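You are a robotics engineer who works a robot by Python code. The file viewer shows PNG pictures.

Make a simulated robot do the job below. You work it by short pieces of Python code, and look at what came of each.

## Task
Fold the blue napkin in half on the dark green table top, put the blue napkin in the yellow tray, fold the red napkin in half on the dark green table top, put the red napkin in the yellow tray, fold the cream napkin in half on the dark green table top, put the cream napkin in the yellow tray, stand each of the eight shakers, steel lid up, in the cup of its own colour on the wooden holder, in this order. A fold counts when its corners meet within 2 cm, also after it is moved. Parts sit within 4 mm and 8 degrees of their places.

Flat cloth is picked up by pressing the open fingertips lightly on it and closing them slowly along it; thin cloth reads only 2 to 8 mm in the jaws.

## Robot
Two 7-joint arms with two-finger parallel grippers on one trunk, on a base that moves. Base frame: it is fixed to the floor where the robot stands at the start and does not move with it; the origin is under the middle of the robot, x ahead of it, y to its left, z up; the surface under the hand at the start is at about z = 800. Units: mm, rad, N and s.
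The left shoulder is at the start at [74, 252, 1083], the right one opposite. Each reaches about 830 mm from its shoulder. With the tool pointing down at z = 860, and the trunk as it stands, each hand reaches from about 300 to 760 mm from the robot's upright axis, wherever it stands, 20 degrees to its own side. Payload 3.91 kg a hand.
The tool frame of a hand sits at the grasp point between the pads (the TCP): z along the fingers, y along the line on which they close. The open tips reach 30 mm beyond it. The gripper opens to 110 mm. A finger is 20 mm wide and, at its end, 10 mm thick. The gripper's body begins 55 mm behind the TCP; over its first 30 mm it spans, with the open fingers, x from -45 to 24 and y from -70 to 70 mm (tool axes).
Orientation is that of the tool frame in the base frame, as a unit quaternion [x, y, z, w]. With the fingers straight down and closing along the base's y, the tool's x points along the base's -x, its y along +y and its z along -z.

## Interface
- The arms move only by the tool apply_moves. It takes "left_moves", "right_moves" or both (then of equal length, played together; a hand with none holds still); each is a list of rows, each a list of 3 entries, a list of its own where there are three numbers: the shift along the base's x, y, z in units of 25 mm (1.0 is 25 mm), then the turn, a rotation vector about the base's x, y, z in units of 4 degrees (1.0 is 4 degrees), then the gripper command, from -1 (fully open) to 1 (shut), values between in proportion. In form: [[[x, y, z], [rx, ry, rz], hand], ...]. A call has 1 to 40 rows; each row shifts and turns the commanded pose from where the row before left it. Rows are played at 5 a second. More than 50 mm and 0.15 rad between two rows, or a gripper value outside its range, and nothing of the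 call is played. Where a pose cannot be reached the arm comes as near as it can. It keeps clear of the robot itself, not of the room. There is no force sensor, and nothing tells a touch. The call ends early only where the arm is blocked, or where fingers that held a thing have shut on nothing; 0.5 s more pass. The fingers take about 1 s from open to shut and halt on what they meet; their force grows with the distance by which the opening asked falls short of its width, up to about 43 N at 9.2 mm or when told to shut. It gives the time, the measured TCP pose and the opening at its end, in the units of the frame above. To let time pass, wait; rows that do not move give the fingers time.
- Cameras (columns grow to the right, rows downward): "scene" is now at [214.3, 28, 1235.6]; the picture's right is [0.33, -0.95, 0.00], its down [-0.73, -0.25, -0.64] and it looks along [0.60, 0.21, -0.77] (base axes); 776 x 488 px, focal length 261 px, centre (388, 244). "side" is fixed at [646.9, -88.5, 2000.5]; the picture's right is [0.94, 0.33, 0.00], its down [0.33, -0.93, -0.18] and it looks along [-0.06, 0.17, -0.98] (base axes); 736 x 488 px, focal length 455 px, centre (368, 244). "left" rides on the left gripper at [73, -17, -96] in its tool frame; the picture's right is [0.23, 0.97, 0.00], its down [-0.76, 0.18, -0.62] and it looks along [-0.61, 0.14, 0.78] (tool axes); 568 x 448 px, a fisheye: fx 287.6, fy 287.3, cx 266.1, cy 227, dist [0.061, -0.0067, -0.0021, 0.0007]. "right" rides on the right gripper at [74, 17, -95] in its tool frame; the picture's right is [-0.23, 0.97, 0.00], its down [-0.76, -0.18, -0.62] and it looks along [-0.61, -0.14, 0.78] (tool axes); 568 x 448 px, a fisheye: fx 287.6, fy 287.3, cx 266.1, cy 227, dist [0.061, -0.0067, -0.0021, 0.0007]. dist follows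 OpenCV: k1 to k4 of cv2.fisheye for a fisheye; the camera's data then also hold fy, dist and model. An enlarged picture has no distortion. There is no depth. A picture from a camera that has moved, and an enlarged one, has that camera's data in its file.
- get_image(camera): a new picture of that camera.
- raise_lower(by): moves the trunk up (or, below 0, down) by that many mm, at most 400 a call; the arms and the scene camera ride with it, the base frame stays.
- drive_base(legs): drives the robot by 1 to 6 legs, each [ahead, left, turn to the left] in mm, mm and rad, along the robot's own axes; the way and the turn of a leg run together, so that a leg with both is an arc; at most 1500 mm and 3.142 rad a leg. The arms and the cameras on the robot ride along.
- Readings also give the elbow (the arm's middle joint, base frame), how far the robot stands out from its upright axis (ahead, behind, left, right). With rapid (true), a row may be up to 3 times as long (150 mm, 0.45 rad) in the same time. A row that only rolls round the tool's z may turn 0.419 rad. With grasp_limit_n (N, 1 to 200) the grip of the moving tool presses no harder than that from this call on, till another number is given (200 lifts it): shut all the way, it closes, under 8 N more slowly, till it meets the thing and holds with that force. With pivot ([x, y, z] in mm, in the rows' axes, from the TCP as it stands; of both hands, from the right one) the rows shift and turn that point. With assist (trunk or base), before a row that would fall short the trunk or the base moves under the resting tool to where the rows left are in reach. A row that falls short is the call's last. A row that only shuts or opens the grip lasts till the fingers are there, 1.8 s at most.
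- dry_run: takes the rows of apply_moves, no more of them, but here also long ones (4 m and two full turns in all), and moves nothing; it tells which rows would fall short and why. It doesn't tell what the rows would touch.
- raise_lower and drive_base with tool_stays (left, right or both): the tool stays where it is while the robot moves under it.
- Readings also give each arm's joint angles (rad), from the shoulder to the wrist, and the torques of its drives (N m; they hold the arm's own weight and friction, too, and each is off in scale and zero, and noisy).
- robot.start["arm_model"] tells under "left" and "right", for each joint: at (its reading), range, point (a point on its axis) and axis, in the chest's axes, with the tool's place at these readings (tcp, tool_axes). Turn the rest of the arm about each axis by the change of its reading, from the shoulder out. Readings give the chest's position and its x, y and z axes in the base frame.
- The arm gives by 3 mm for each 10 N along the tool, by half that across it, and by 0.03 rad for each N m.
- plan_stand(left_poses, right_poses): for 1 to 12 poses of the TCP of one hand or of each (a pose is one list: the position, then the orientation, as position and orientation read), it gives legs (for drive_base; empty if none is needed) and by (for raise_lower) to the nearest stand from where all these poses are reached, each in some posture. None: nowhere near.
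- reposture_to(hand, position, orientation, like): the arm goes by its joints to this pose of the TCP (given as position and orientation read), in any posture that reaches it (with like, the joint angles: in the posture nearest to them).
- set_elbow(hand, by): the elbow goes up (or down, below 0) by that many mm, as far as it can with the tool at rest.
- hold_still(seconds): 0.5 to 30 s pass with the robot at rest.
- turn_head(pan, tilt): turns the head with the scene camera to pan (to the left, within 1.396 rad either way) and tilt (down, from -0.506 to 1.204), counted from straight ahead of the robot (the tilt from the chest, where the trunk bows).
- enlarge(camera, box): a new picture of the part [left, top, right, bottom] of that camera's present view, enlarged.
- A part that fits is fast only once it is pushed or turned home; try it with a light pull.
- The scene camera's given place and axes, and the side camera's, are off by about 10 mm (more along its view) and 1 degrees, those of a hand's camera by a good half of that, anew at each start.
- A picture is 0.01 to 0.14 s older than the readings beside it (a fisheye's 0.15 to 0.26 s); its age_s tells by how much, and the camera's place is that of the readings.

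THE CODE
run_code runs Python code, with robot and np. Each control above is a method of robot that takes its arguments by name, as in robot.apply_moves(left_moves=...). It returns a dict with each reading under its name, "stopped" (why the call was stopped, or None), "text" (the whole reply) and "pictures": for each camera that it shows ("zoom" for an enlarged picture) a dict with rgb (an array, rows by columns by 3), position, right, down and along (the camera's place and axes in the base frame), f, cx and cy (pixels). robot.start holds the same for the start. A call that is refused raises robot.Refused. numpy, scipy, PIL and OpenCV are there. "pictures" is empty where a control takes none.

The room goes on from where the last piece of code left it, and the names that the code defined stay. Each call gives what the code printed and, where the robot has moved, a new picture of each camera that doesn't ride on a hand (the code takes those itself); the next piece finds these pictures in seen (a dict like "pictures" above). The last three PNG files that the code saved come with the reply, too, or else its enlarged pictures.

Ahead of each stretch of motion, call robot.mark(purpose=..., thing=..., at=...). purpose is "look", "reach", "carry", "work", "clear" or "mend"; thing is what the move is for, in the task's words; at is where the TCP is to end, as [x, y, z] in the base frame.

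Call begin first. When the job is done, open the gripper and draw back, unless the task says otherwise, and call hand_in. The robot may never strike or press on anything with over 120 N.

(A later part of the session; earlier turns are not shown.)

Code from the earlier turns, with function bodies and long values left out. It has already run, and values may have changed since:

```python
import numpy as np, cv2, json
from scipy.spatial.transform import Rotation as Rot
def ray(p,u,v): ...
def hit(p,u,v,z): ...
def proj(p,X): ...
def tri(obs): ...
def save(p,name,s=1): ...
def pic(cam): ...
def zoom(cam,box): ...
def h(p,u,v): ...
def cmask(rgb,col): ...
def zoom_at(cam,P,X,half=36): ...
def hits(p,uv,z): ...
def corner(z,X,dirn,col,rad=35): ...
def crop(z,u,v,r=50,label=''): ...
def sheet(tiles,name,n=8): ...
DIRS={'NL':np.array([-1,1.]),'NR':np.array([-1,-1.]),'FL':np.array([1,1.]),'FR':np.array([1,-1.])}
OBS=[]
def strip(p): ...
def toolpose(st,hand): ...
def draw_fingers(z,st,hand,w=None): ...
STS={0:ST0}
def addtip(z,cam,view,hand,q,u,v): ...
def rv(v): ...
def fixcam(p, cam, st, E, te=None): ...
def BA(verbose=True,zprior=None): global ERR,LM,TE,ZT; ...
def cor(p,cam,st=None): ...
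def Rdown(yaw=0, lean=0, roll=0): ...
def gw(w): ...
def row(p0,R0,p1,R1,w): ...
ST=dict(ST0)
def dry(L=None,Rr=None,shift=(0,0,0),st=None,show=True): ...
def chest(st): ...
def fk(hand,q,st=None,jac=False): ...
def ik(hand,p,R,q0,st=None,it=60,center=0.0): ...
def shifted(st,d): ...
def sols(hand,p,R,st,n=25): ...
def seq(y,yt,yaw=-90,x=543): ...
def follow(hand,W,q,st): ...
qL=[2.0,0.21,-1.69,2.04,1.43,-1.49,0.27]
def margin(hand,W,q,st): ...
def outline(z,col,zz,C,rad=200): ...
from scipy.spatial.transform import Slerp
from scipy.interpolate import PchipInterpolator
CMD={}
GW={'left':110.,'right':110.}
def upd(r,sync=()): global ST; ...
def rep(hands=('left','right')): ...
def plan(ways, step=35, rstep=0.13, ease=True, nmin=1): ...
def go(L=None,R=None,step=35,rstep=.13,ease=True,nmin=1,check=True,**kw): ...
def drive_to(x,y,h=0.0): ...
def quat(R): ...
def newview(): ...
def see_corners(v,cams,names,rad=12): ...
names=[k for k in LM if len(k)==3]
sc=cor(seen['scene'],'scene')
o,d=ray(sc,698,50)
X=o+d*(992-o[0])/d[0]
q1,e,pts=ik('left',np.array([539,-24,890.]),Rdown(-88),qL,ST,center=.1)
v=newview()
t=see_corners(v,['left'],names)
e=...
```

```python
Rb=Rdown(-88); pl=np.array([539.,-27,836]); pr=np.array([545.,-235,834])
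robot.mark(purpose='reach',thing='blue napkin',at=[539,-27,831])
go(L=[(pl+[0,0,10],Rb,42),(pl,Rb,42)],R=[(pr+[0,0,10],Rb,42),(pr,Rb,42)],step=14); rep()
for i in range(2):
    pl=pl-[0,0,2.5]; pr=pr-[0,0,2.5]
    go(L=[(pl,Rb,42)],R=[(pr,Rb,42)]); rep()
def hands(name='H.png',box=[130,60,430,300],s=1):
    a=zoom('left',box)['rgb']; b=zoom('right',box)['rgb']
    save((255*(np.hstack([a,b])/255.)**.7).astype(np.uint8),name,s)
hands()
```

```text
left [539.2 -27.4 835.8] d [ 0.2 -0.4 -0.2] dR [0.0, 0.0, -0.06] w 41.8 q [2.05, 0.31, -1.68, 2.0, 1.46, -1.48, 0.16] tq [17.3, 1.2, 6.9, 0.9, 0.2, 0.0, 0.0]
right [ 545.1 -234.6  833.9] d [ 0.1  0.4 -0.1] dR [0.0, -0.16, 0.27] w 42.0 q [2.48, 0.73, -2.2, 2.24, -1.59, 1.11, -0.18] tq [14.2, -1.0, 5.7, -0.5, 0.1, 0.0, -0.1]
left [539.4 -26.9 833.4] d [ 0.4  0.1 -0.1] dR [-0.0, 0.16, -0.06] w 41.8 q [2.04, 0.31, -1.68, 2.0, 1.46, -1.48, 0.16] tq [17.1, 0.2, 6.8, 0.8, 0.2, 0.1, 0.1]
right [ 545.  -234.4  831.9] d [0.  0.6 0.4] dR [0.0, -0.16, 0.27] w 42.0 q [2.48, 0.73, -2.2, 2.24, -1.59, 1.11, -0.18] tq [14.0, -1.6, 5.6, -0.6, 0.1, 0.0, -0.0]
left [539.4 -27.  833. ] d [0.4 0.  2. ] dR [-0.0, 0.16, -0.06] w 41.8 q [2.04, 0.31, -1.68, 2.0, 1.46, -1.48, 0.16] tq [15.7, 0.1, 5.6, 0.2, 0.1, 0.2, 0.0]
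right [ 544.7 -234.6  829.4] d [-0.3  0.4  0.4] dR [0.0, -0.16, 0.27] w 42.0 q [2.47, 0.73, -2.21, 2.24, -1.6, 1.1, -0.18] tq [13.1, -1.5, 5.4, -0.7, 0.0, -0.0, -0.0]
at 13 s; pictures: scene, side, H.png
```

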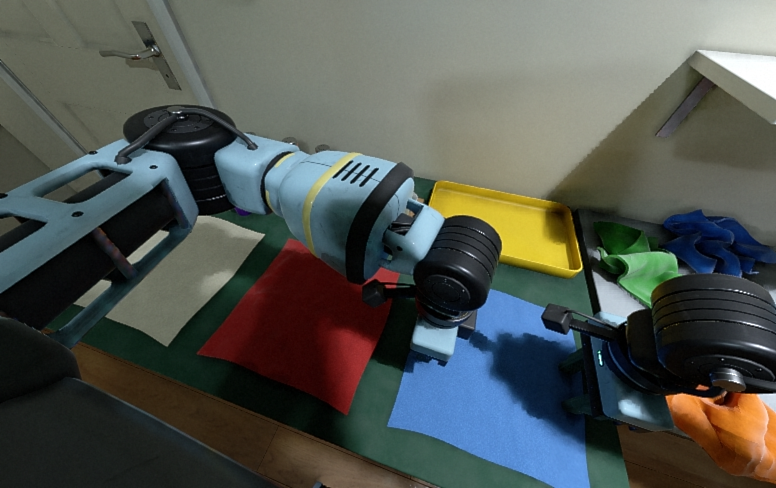

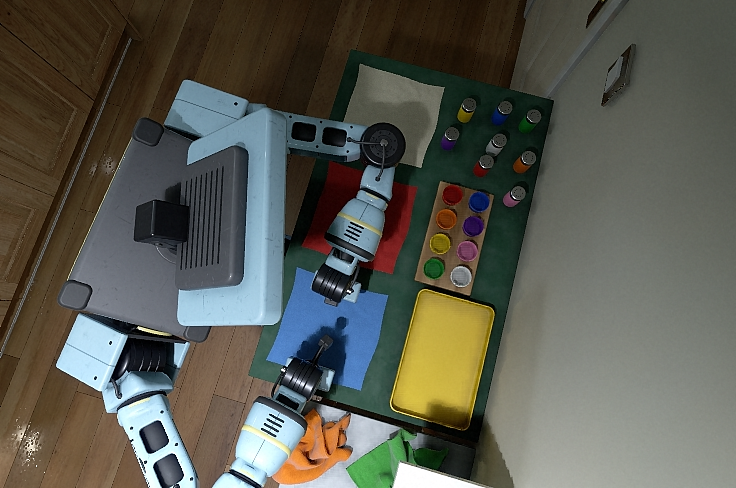

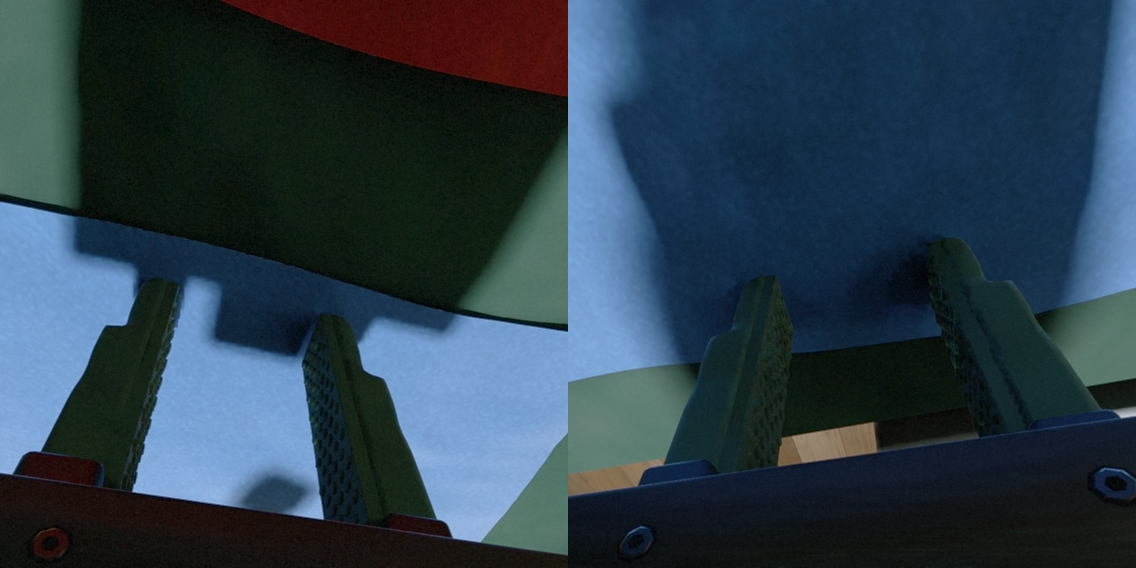

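```python
rep()
pr=CMD['right'][0]-[0,0,2]; pl=CMD['left'][0].copy()
robot.mark(purpose='work',thing='blue napkin',at=[545,-235,827])
go(R=[(pr,Rb,42)]); rep(('right',))
```

```text
left [539.4 -27.  833. ] d [0.4 0.  2. ] dR [-0.0, 0.16, -0.06] w 41.8 q [2.04, 0.31, -1.68, 2.0, 1.46, -1.48, 0.16] tq [15.7, 0.1, 5.6, 0.2, 0.1, 0.2, 0.0]
right [ 544.7 -234.6  829.4] d [-0.3  0.4  0.4] dR [0.0, -0.16, 0.27] w 42.0 q [2.47, 0.73, -2.21, 2.24, -1.6, 1.1, -0.18] tq [13.1, -1.5, 5.4, -0.7, 0.0, -0.0, -0.0]
right [ 544.7 -234.6  829.3] d [-0.3  0.4  2.3] dR [-0.08, -0.08, 0.27] w 42.0 q [2.47, 0.73, -2.21, 2.24, -1.6, 1.1, -0.18] tq [11.8, -1.9, 4.6, -0.7, 0.1, -0.1, -0.1]
at 13 s; pictures: scene, side
```

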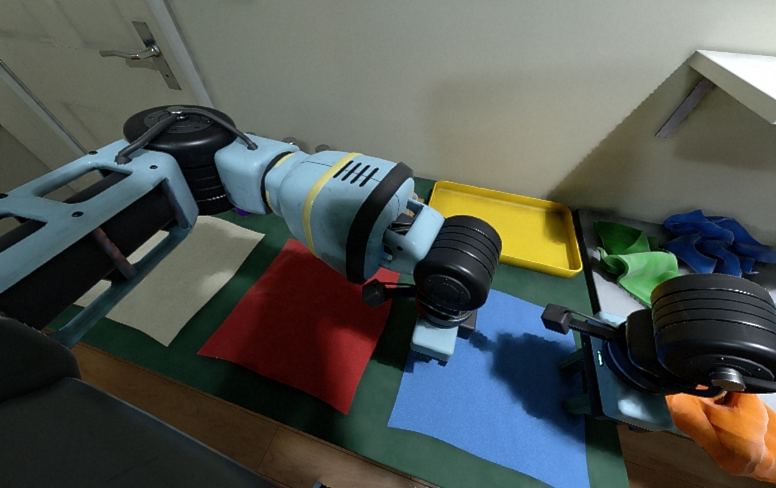

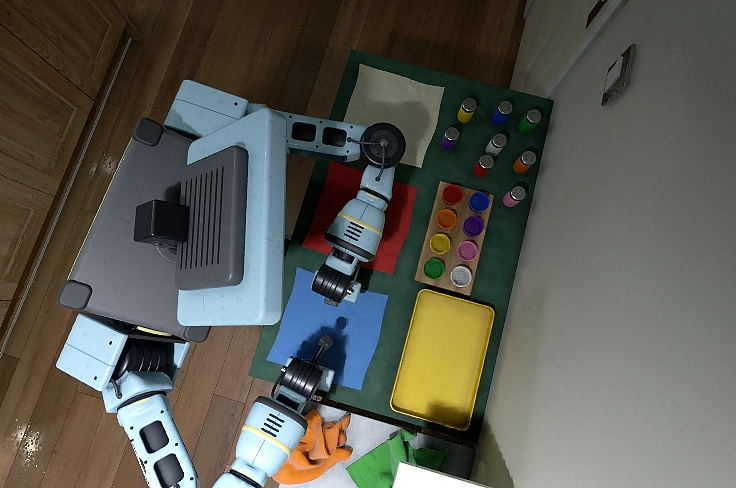

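```python
def grip(ws,hands_=('left','right'),**kw):
    rows=[[[0,0,0],[0,0,0],gw(w)] for w in ws]
    r=upd(robot.apply_moves(**{hnd+'_moves':rows for hnd in hands_},**kw))
    for hnd in hands_: GW[hnd]=ws[-1]
    return r
grip([37,32,27,22,17,12,0]); rep()
hands(box=[110,40,450,320])
def look(X,name='side.png',half=70,cam='side',s=1.5):
    P=cor(pic(cam),cam,ST); z=zoom_at(cam,P,np.array(X,float),half=half)
    save((255*(z['rgb']/255.)**.75).astype(np.uint8),name,s); return cor(z,cam,ST)
zs=look((543,-125,802))
```

```text
left [538.5 -27.3 832.9] d [-0.5 -0.3  1.9] dR [0.0, -0.16, -0.06] w 0.0 q [2.04, 0.31, -1.69, 2.0, 1.45, -1.48, 0.17] tq [16.4, 0.5, 5.2, 0.7, 0.1, 0.1, 0.0]
right [ 544.2 -234.1  829.2] d [-0.8  0.9  2.2] dR [-0.16, -0.0, 0.11] w 1.9 q [2.47, 0.73, -2.2, 2.24, -1.6, 1.11, -0.17] tq [12.8, -0.6, 3.9, -0.9, -0.2, 0.3, -0.0]
at 16 s; pictures: scene, side, H.png, side.png
```

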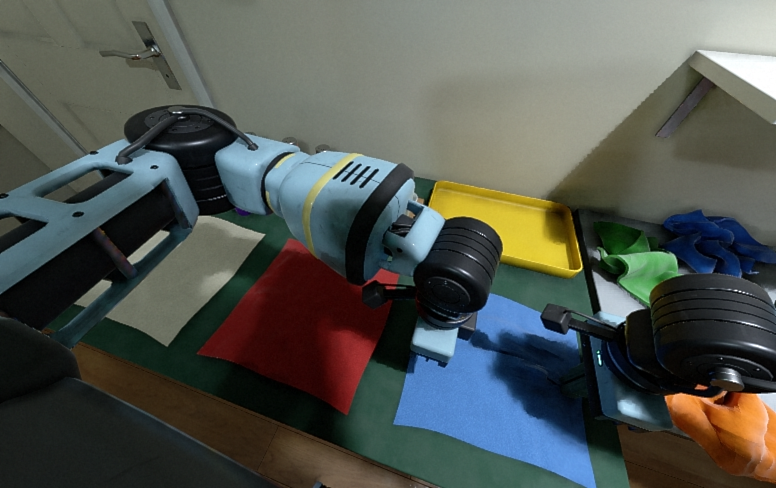

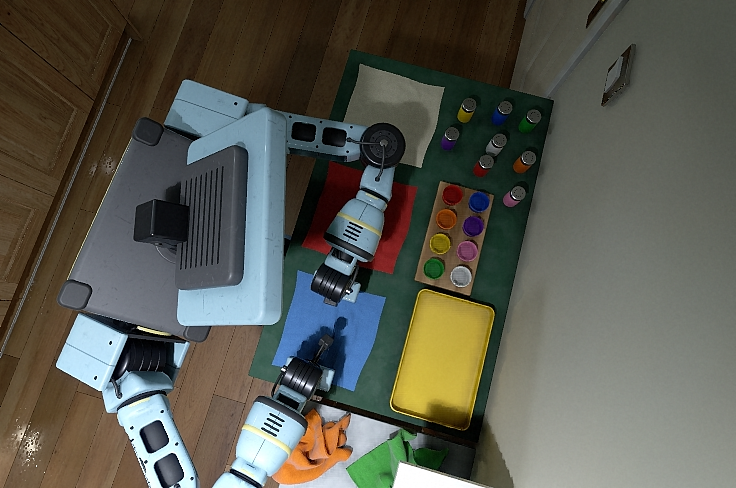

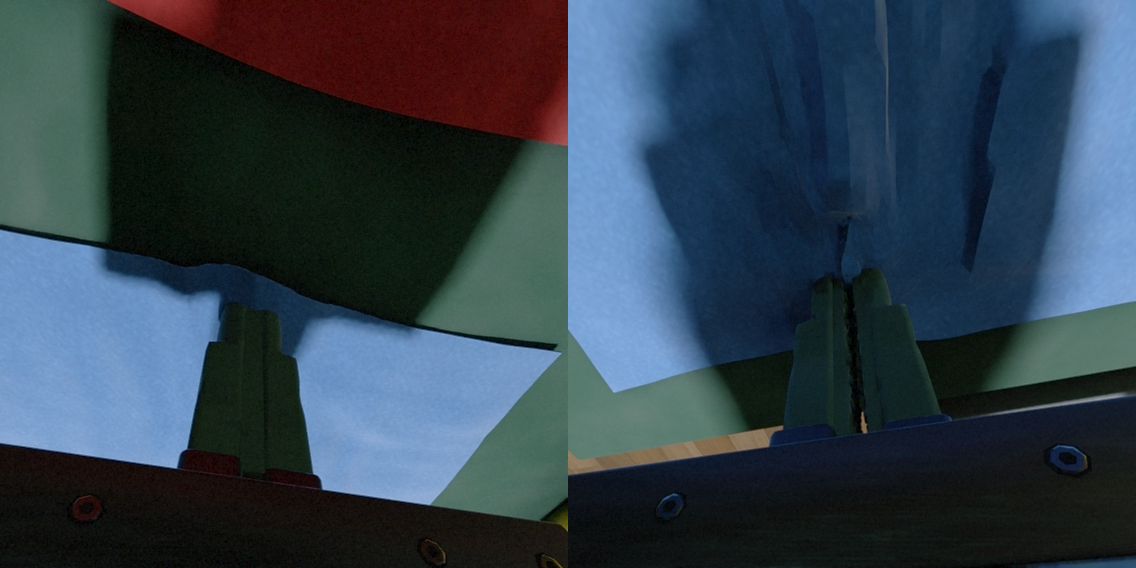

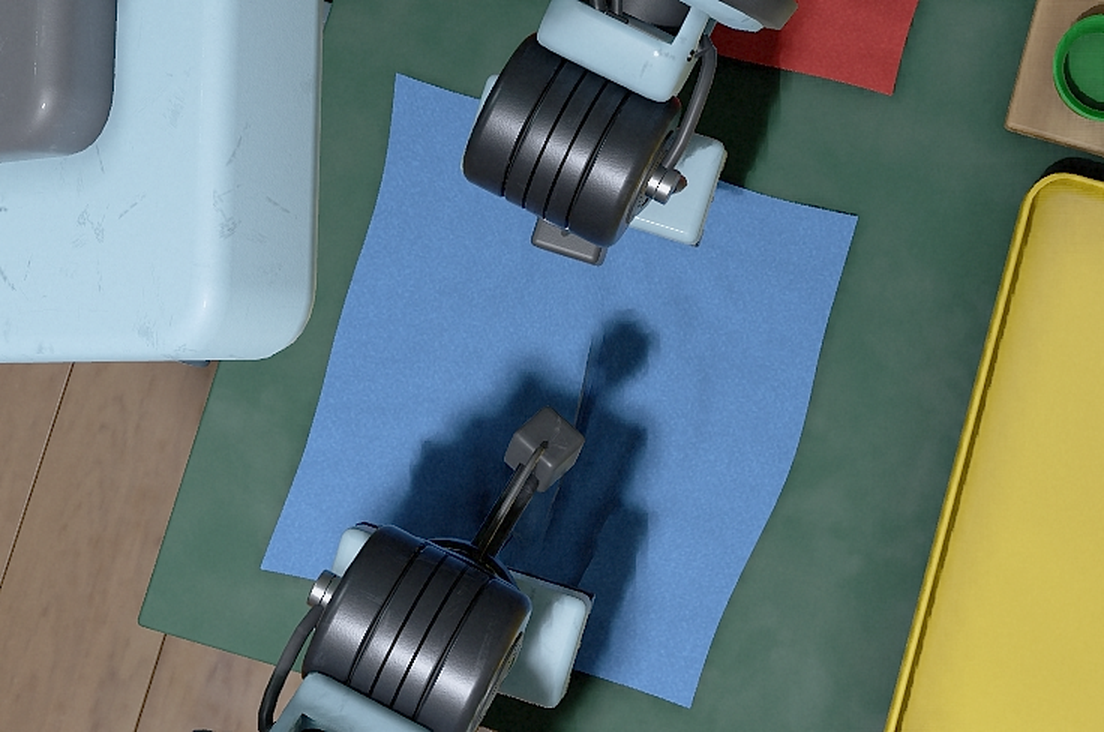

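```python
def corners_side(col,guess,rad=35,cam='side',zz=802):
    P=cor(pic(cam),cam,ST); out={}; tiles=[]
    for k,X in guess.items():
        X=np.array([X[0],X[1],zz]); z=zoom_at(cam,P,X)
        if z is None: continue
        z=cor(z,cam,ST); c=corner(z,X,DIRS[k[-2:]],col,rad=rad)
        if c is None: continue
        out[k]=hit(z,*c,zz); tiles.append(crop(z,*c,label=k))
    return out,tiles
g={k:LM[k] for k in LM if k[0]=='b'}
o,t=corners_side('b',g)
for k in o: print(k,o[k],o[k]-LM[k])
def tipzoom(name='H.png',half=45):
    ims=[]
    for hnd in('left','right'):
        P=cor(pic(hnd),hnd,ST); t,R=toolpose(ST,hnd)
        ims.append(zoom_at(hnd,P,t+R@[10,0,30],half=half)['rgb'])
    save((255*(np.hstack(ims)/255.)**.55).astype(np.uint8),name)
tipzoom()
```

```text
bFL [659.9  -6.2 802. ] [-3.7 -7.3 -1.4]
bFR [ 657.1 -253.9  802. ] [-15.6  -7.5   0.3]
bNL [418.3 -12.1 802. ] [ 5.6 -6.8  0.6]
bNR [ 439.1 -259.4  802. ] [17.  -6.1 -0.6]
at 16 s; pictures: H.png
```

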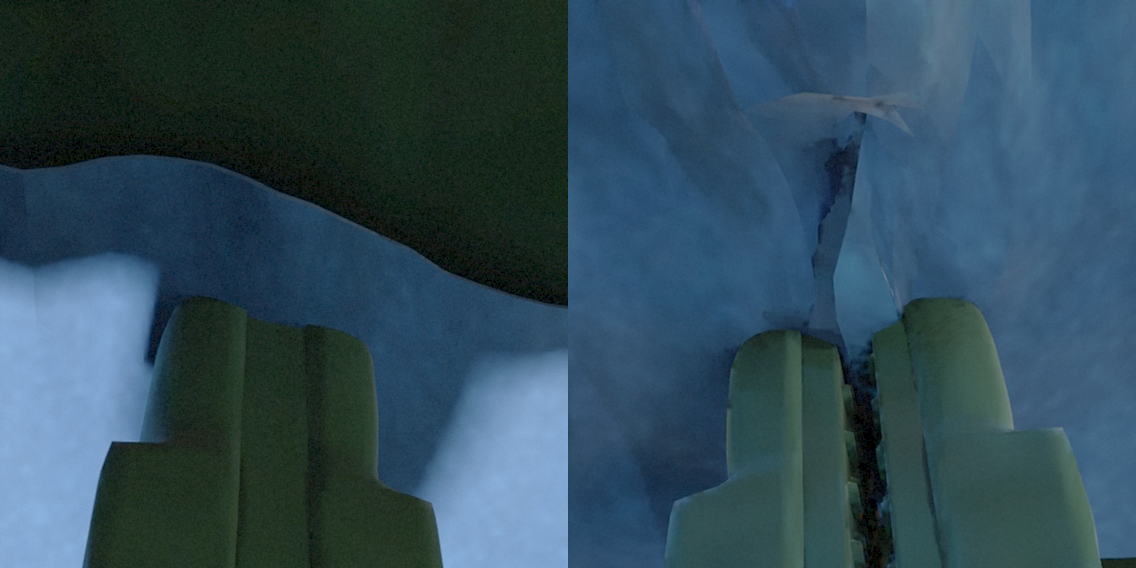

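```python
robot.mark(purpose='mend',thing='blue napkin',at=[539,-28,829.5])
pl=np.array([539.,-28,829.5])
go(L=[(pl+[0,0,12],Rb,0)]); go(L=[(pl+[0,0,14],Rb,40)],nmin=2)
go(L=[(pl,Rb,40)],step=6); rep(('left',))
grip([35,30,25,20,15],('left',)); rep(('left',)); tipzoom('H1.png')
```

```text
left [539.  -28.  832.9] d [0.  0.  3.4] dR [0.0, -0.16, -0.06] w 39.8 q [2.04, 0.31, -1.68, 2.0, 1.45, -1.48, 0.16] tq [13.6, 1.2, 3.8, 0.8, -0.1, 0.2, 0.0]
left [538.3 -28.2 833. ] d [-0.7 -0.2  3.5] dR [-0.16, 0.16, 0.27] w 16.3 q [2.03, 0.31, -1.68, 2.0, 1.45, -1.48, 0.16] tq [14.7, 1.9, 4.0, 0.0, -0.4, 0.1, 0.0]
at 20 s; pictures: scene, side, H1.png
```

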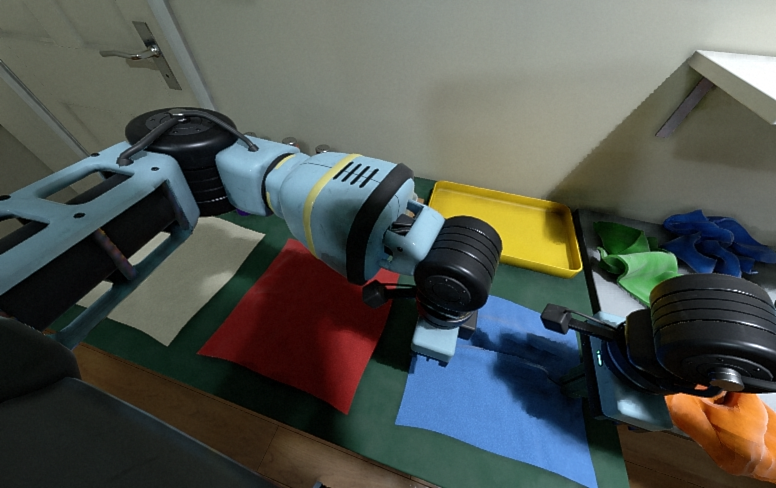

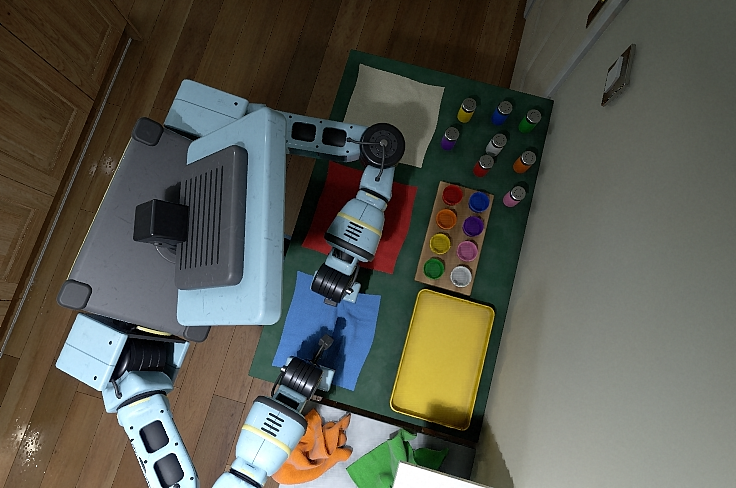

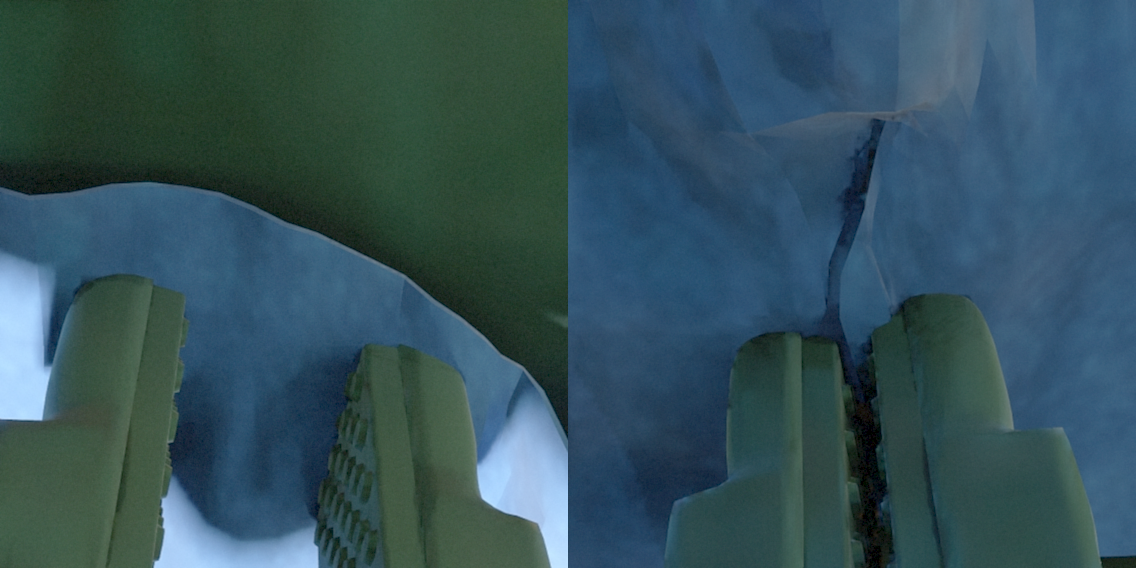

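```python
o,t=corners_side('b',g)
for k in o: print(k,o[k],o[k]-LM[k])
hands(box=[110,40,450,320]); zs=look((543,-125,802))
```

```text
bFL [645.9  -5.7 802. ] [-17.6  -6.8  -1.4]
bFR [ 656.4 -253.   802. ] [-16.3  -6.7   0.3]
bNL [418.6 -14.1 802. ] [ 5.9 -8.8  0.6]
bNR [ 439.9 -261.4  802. ] [17.7 -8.1 -0.6]
at 20 s; pictures: H.png, side.png
```

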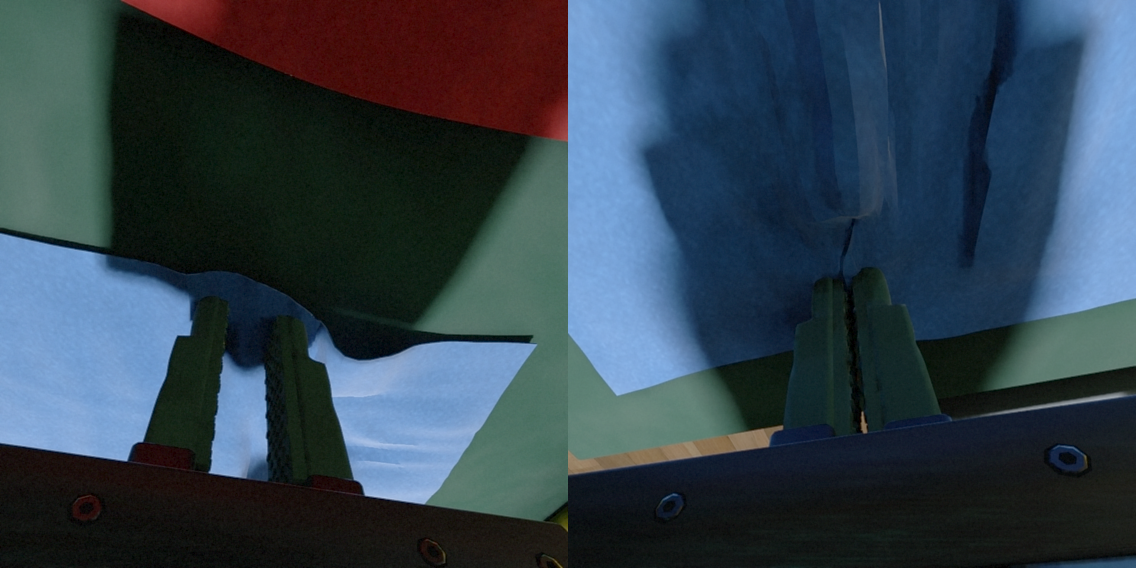

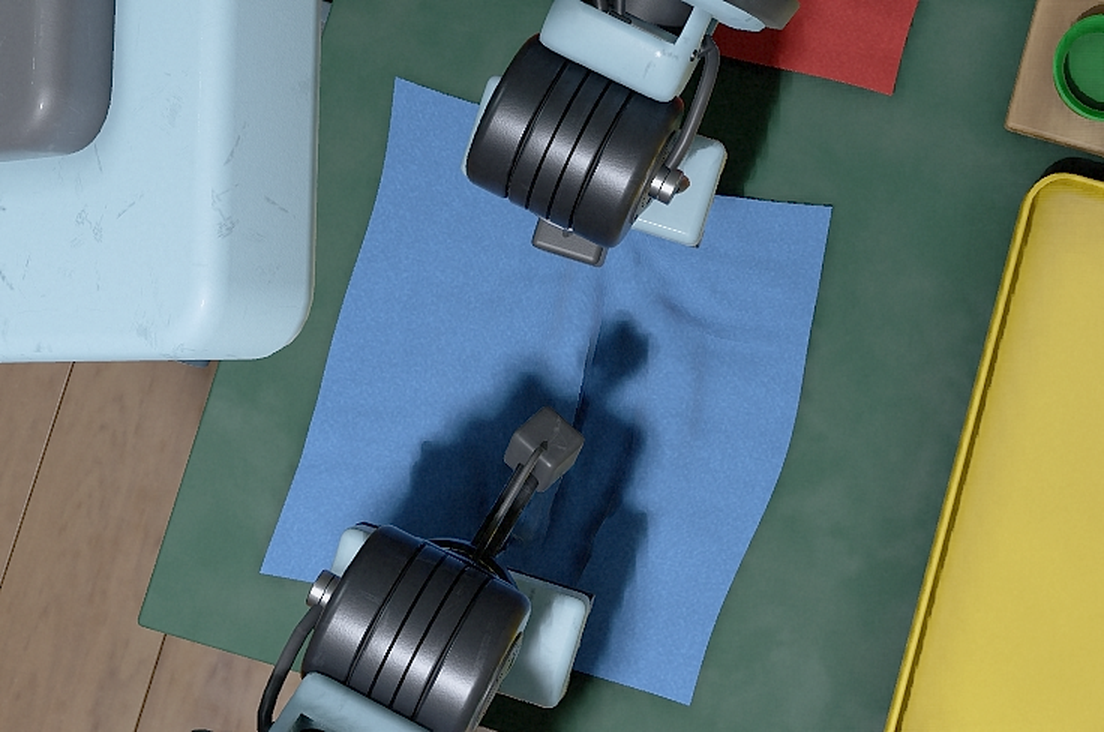

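```python
pl=CMD['left'][0].copy()
robot.mark(purpose='work',thing='blue napkin',at=[525,-28,829.5])
go(L=[(pl+[-13,0,0],Rb,15)],step=4,ease=False); rep(('left',))
o,t=corners_side('b',g)
for k in o: print(k,o[k],o[k]-LM[k])
hands(box=[110,40,450,320]); tipzoom('H1.png')
```

```text
left [529.3 -28.5 832.9] d [ 3.3 -0.5  3.4] dR [-0.32, -0.33, 0.27] w 14.9 q [2.03, 0.31, -1.68, 2.03, 1.44, -1.48, 0.2] tq [12.4, -1.0, 3.2, 3.0, 1.7, 0.2, 0.1]
bFR [ 656.3 -249.3  802. ] [-16.4  -2.9   0.3]
bNL [418.  -14.7 802. ] [ 5.3 -9.4  0.6]
bNR [ 439.9 -261.4  802. ] [17.7 -8.1 -0.6]
at 21 s; pictures: scene, side, H.png, H1.png
```

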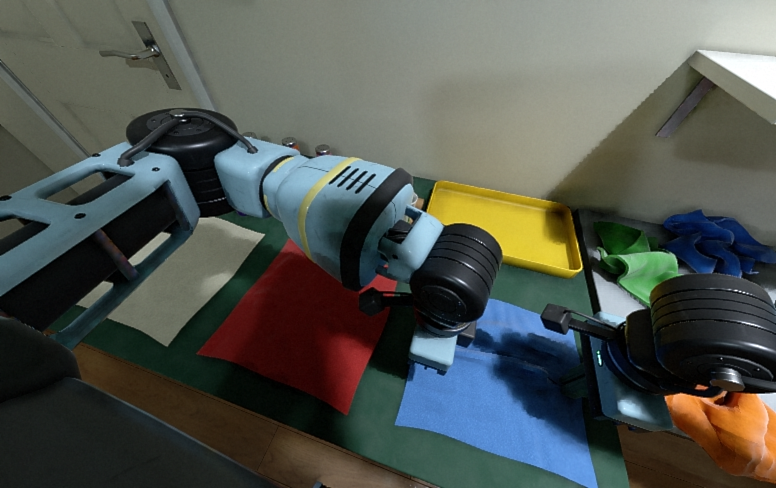

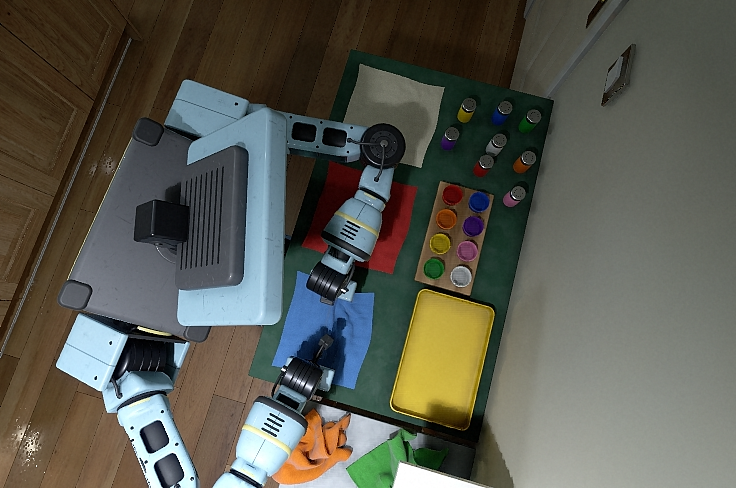

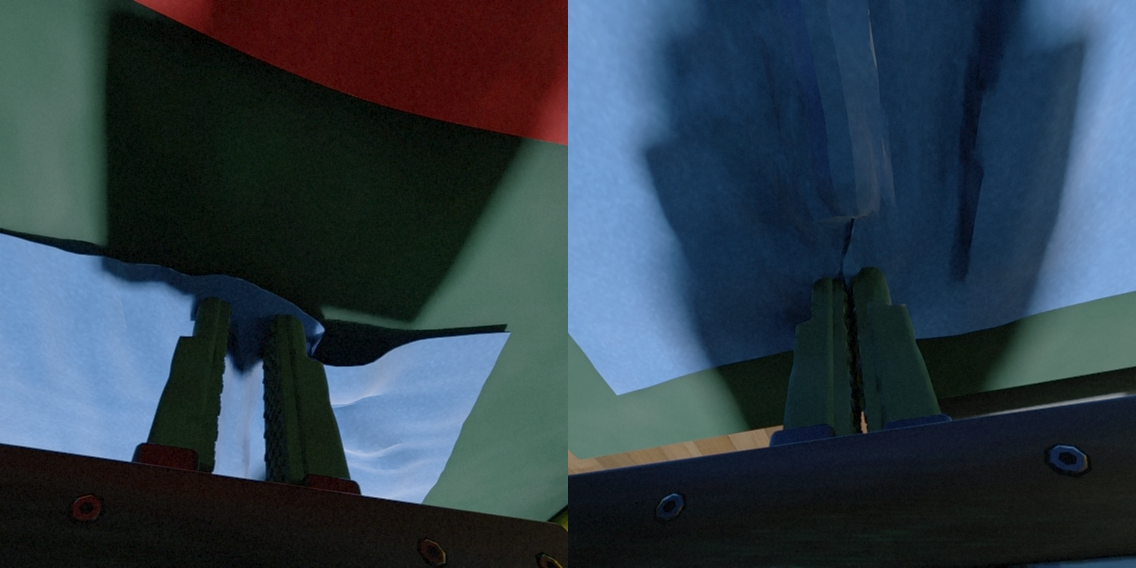

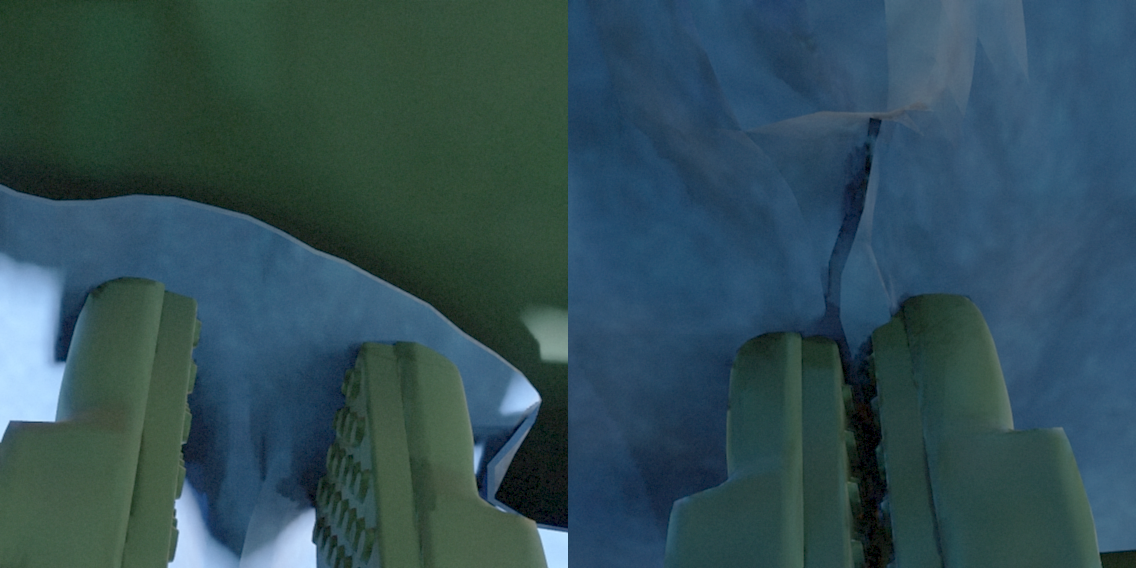

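```python
pl=CMD['left'][0].copy()
go(L=[(pl+[-6,0,0],Rb,0)],step=10,ease=False); grip([0],('left',)); rep()
g={'bFL':(630,-3),'bFR':(656,-250),'bNL':(418,-14),'bNR':(440,-261)}
o,t=corners_side('b',g)
for k in o: print(k,o[k],o[k]-LM[k])
hands(box=[110,40,450,320]); tipzoom('H1.png'); zs=look((543,-125,802))
```

```text
left [522.5 -28.9 833.1] d [ 2.5 -0.9  3.6] dR [-0.07, -0.41, 0.11] w 7.9 q [2.03, 0.3, -1.68, 2.05, 1.43, -1.49, 0.22] tq [13.0, 0.4, 3.2, 2.2, 1.4, -0.1, 0.1]
right [ 544.2 -234.   829.6] d [-0.8  1.   2.6] dR [-0.16, -0.0, 0.11] w 1.9 q [2.47, 0.73, -2.2, 2.24, -1.6, 1.11, -0.17] tq [13.0, -0.6, 4.1, -1.2, -0.2, 0.4, -0.0]
bFL [608.6  -2.4 802. ] [-55.   -3.5  -1.4]
bFR [ 655.  -243.8  802. ] [-17.7   2.5   0.3]
bNL [416.2 -14.9 802. ] [ 3.4 -9.5  0.6]
bNR [ 440.  -261.6  802. ] [17.9 -8.4 -0.6]
at 22 s; pictures: scene, side, H.png, H1.png, side.png
```

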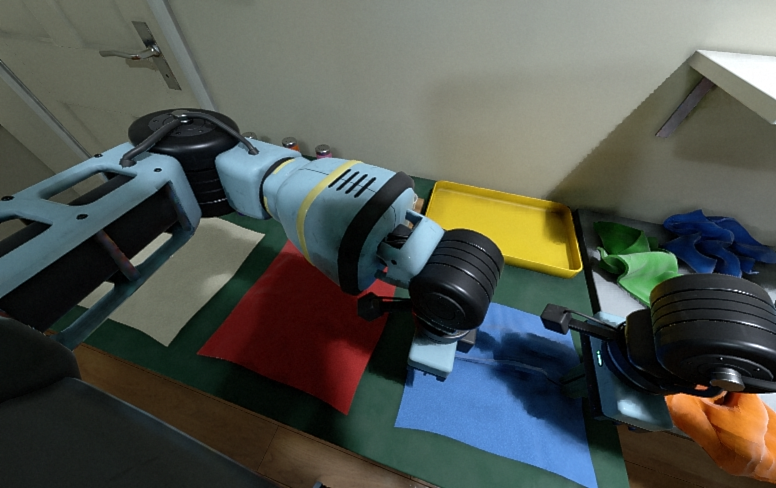

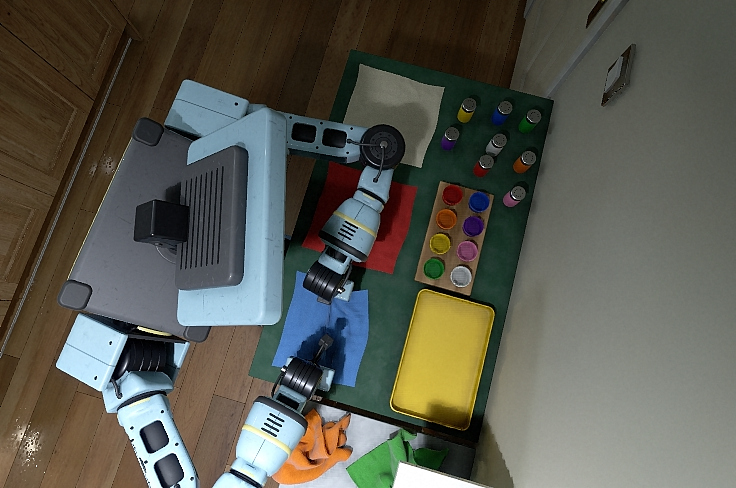

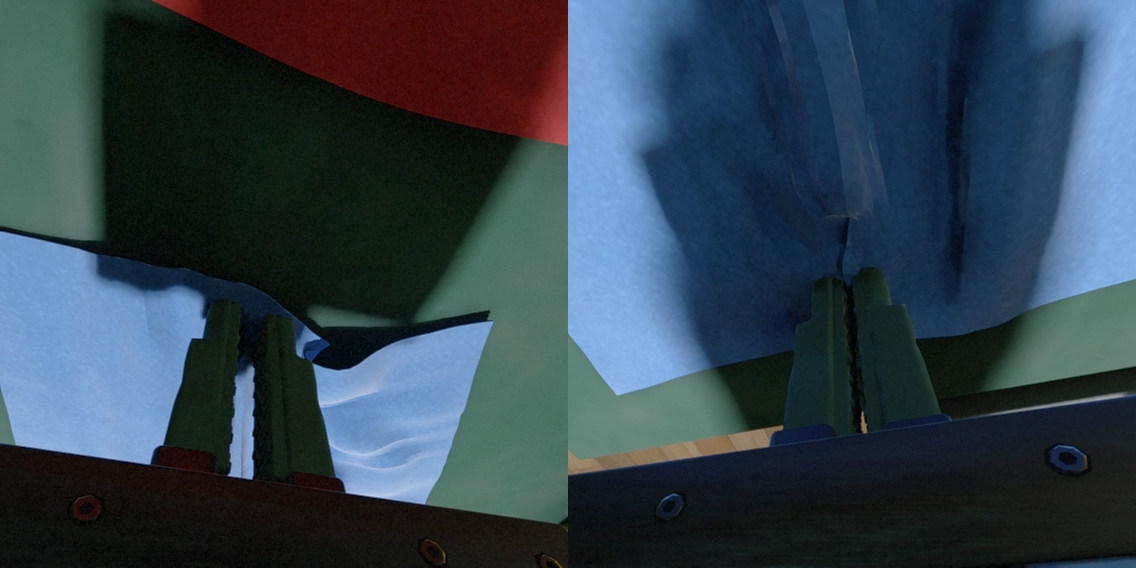

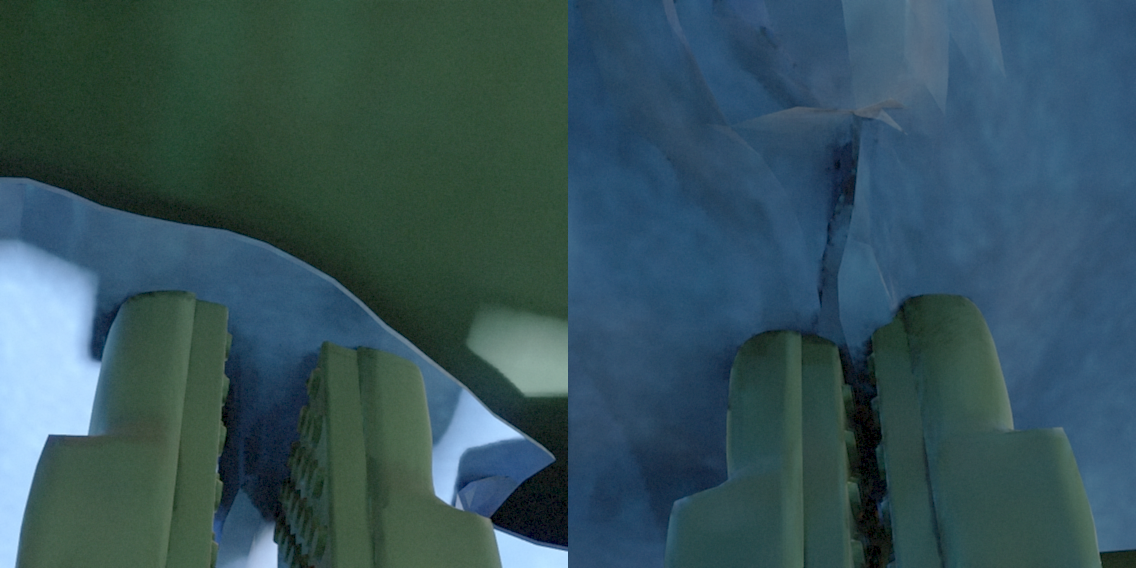

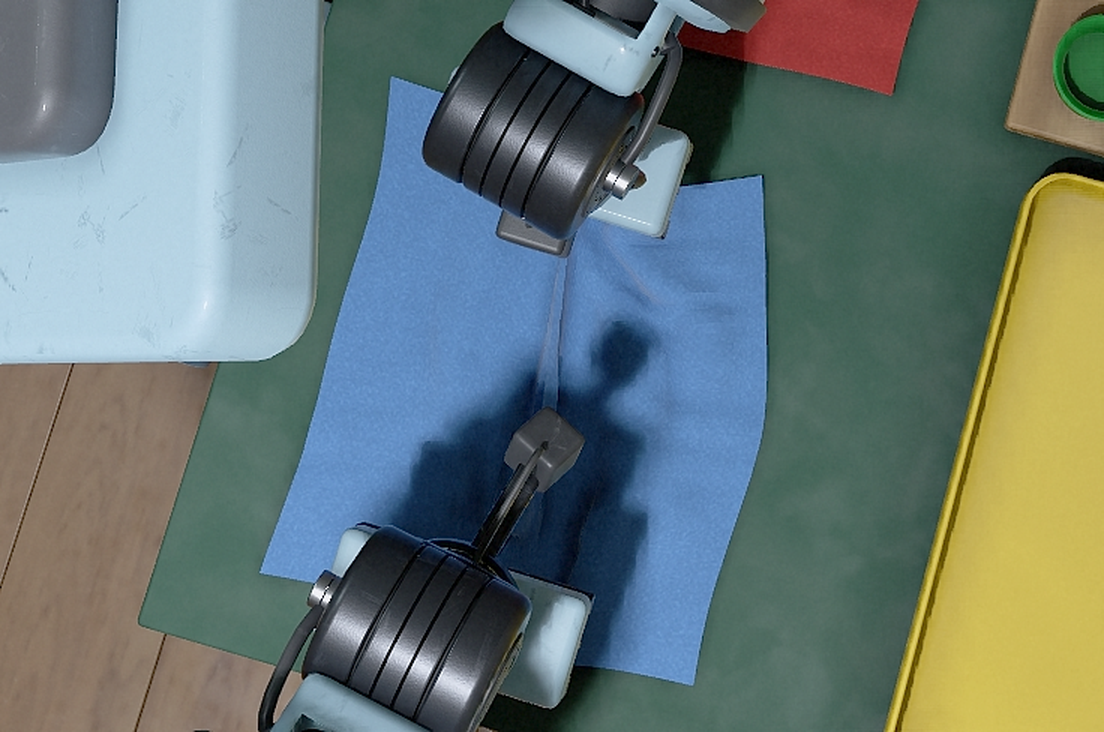

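```python
robot.mark(purpose='work',thing='blue napkin',at=[640,-28,970])
Rl=Rdown(-88,18)
go(L=[((528,-29,860),Rb,0),((580,-28,935),Rdown(-88,8),0),((636,-27,972),Rl,0)],
   R=[((547,-234,857),Rb,0),((589,-233,932),Rdown(-88,8),0),((643,-232,969),Rl,0)],step=16); rep()
save(np.hstack([pic('left')['rgb'],pic('right')['rgb']]),'H.png',1.3)
look((640,-130,880),'sc.png',half=110,cam='scene'); 
```

```text
left [636.9 -27.3 972.2] d [ 0.9 -0.3  0.2] dR [0.01, -0.06, -0.11] w 1.2 q [2.28, 0.31, -1.56, 1.86, 1.44, -1.58, 0.01] tq [18.4, 1.2, 7.1, -0.8, -0.3, 0.0, 0.1]
right [ 642.3 -232.4  969.6] d [-0.7 -0.4  0.6] dR [-0.04, -0.06, 0.21] w 1.9 q [2.65, 0.76, -2.0, 2.1, -1.57, 1.25, -0.3] tq [14.7, -1.8, 6.6, -2.4, -0.3, -0.1, 0.0]
at 27 s; pictures: scene, side, H.png, sc.png
```

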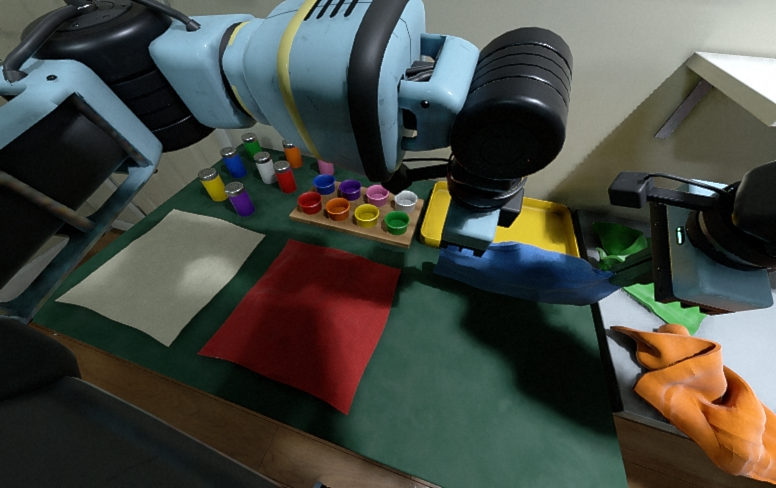

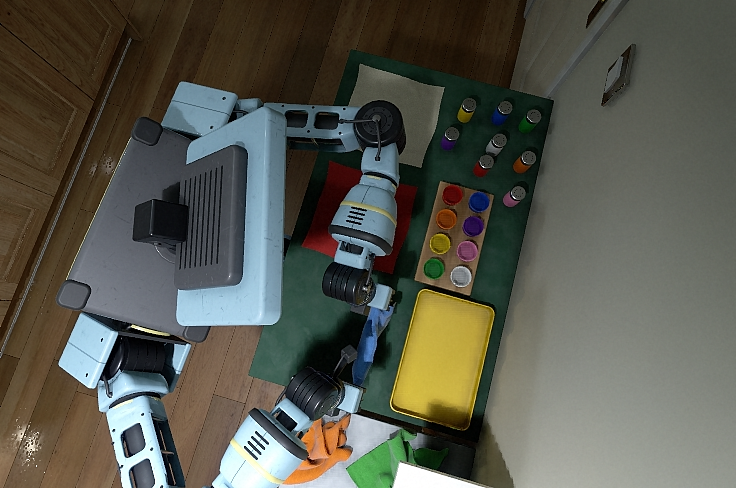

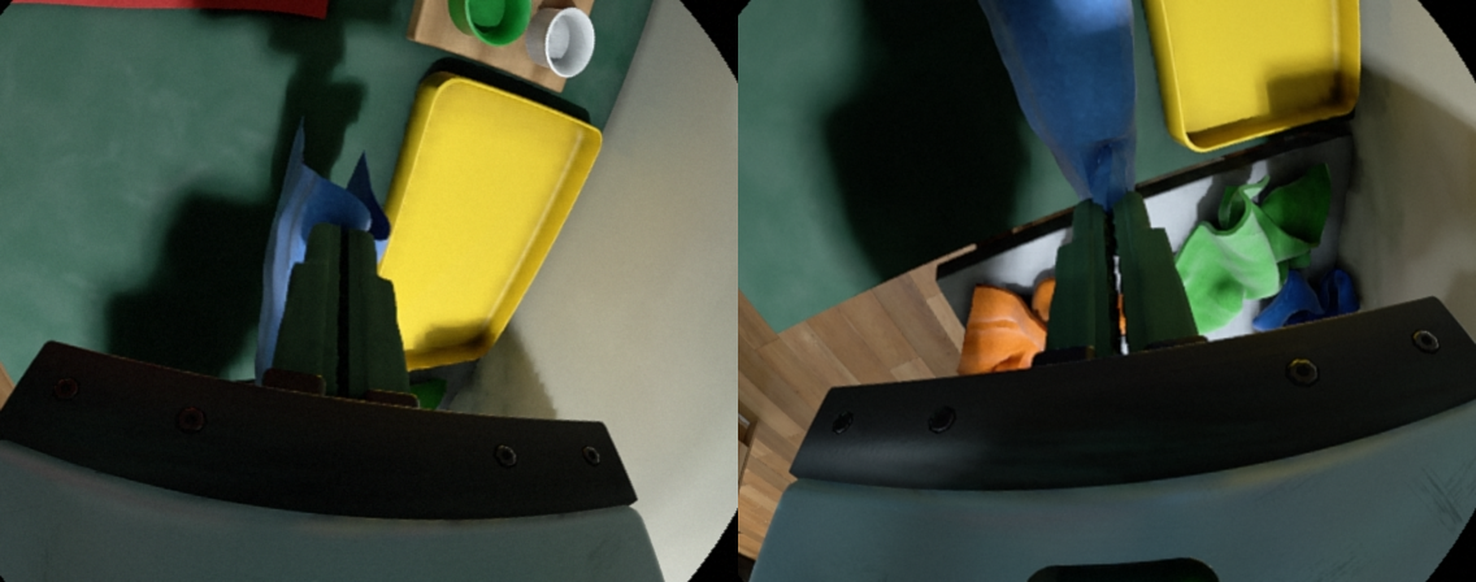

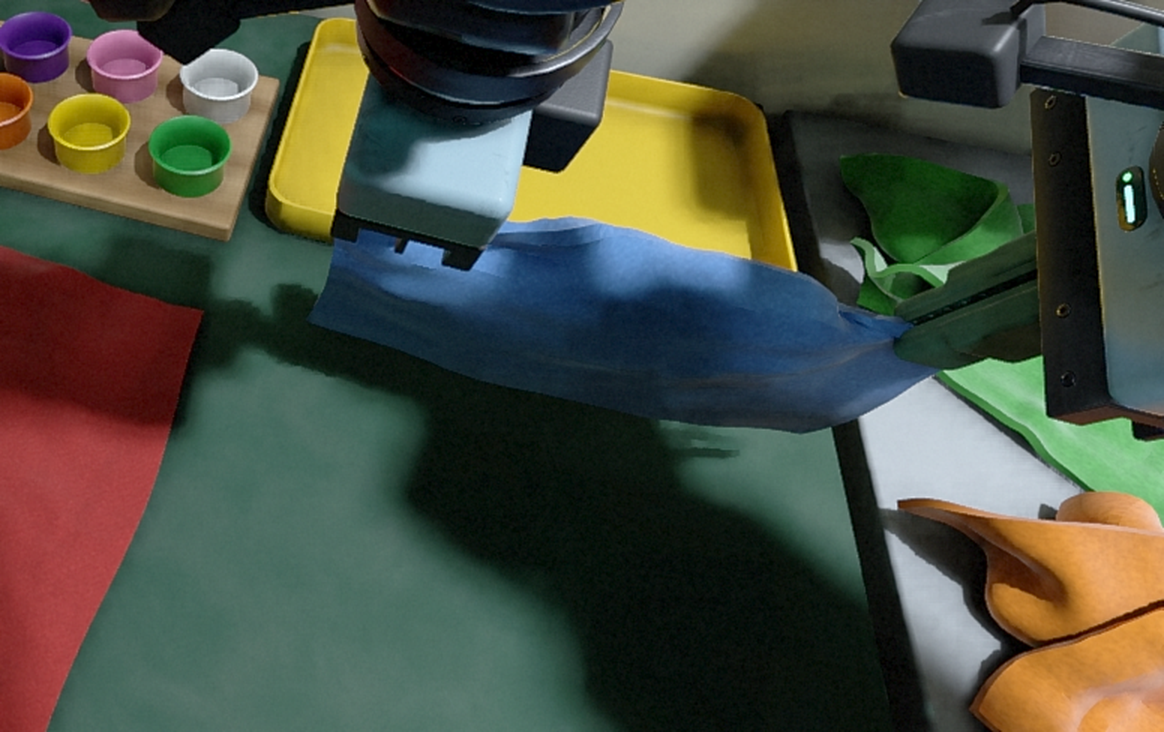

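```python
robot.mark(purpose='work',thing='blue napkin',at=[503,-30,837])
def pair(c,yaw=2,d=205,dz=(0,-3)):
    c=np.array(c,float); e=np.array([-np.sin(np.radians(yaw)),np.cos(np.radians(yaw)),0])*d/2
    return c+e+[0,0,dz[0]],c-e+[0,0,dz[1]]
def both(W,yaw=2,d=205,dz=(0,-3),**kw):
    L=[];R=[]
    for c,lean,w in W:
        a,b=pair(c,yaw,d,dz); Q=Rdown(-90+yaw,lean); L.append((a,Q,w)); R.append((b,Q,w))
    return go(L=L,R=R,**kw)
both([((627,-130,945),18,0),((570,-131,888),10,0),((506,-133,838),0,0)],step=13); rep()
save(np.hstack([pic('left')['rgb'],pic('right')['rgb']]),'H.png',1.3)
zs=look((570,-130,802)); look((570,-130,802),'sc.png',half=110,cam='scene');
```

```text
left [503.3 -30.8 838. ] d [ 0.9 -0.2  0. ] dR [0.0, 0.0, -0.22] w 1.2 q [2.04, 0.29, -1.68, 2.1, 1.44, -1.5, 0.28] tq [16.0, 1.1, 6.4, 1.0, 0.4, 0.1, 0.1]
right [ 510.  -234.7  835.5] d [0.4 0.7 0.5] dR [0.08, -0.08, 0.11] w 1.9 q [2.43, 0.79, -2.14, 2.37, -1.66, 1.18, -0.08] tq [13.5, -1.6, 5.4, -0.3, 0.3, 0.1, -0.1]
at 31 s; pictures: scene, side, H.png, side.png, sc.png
```

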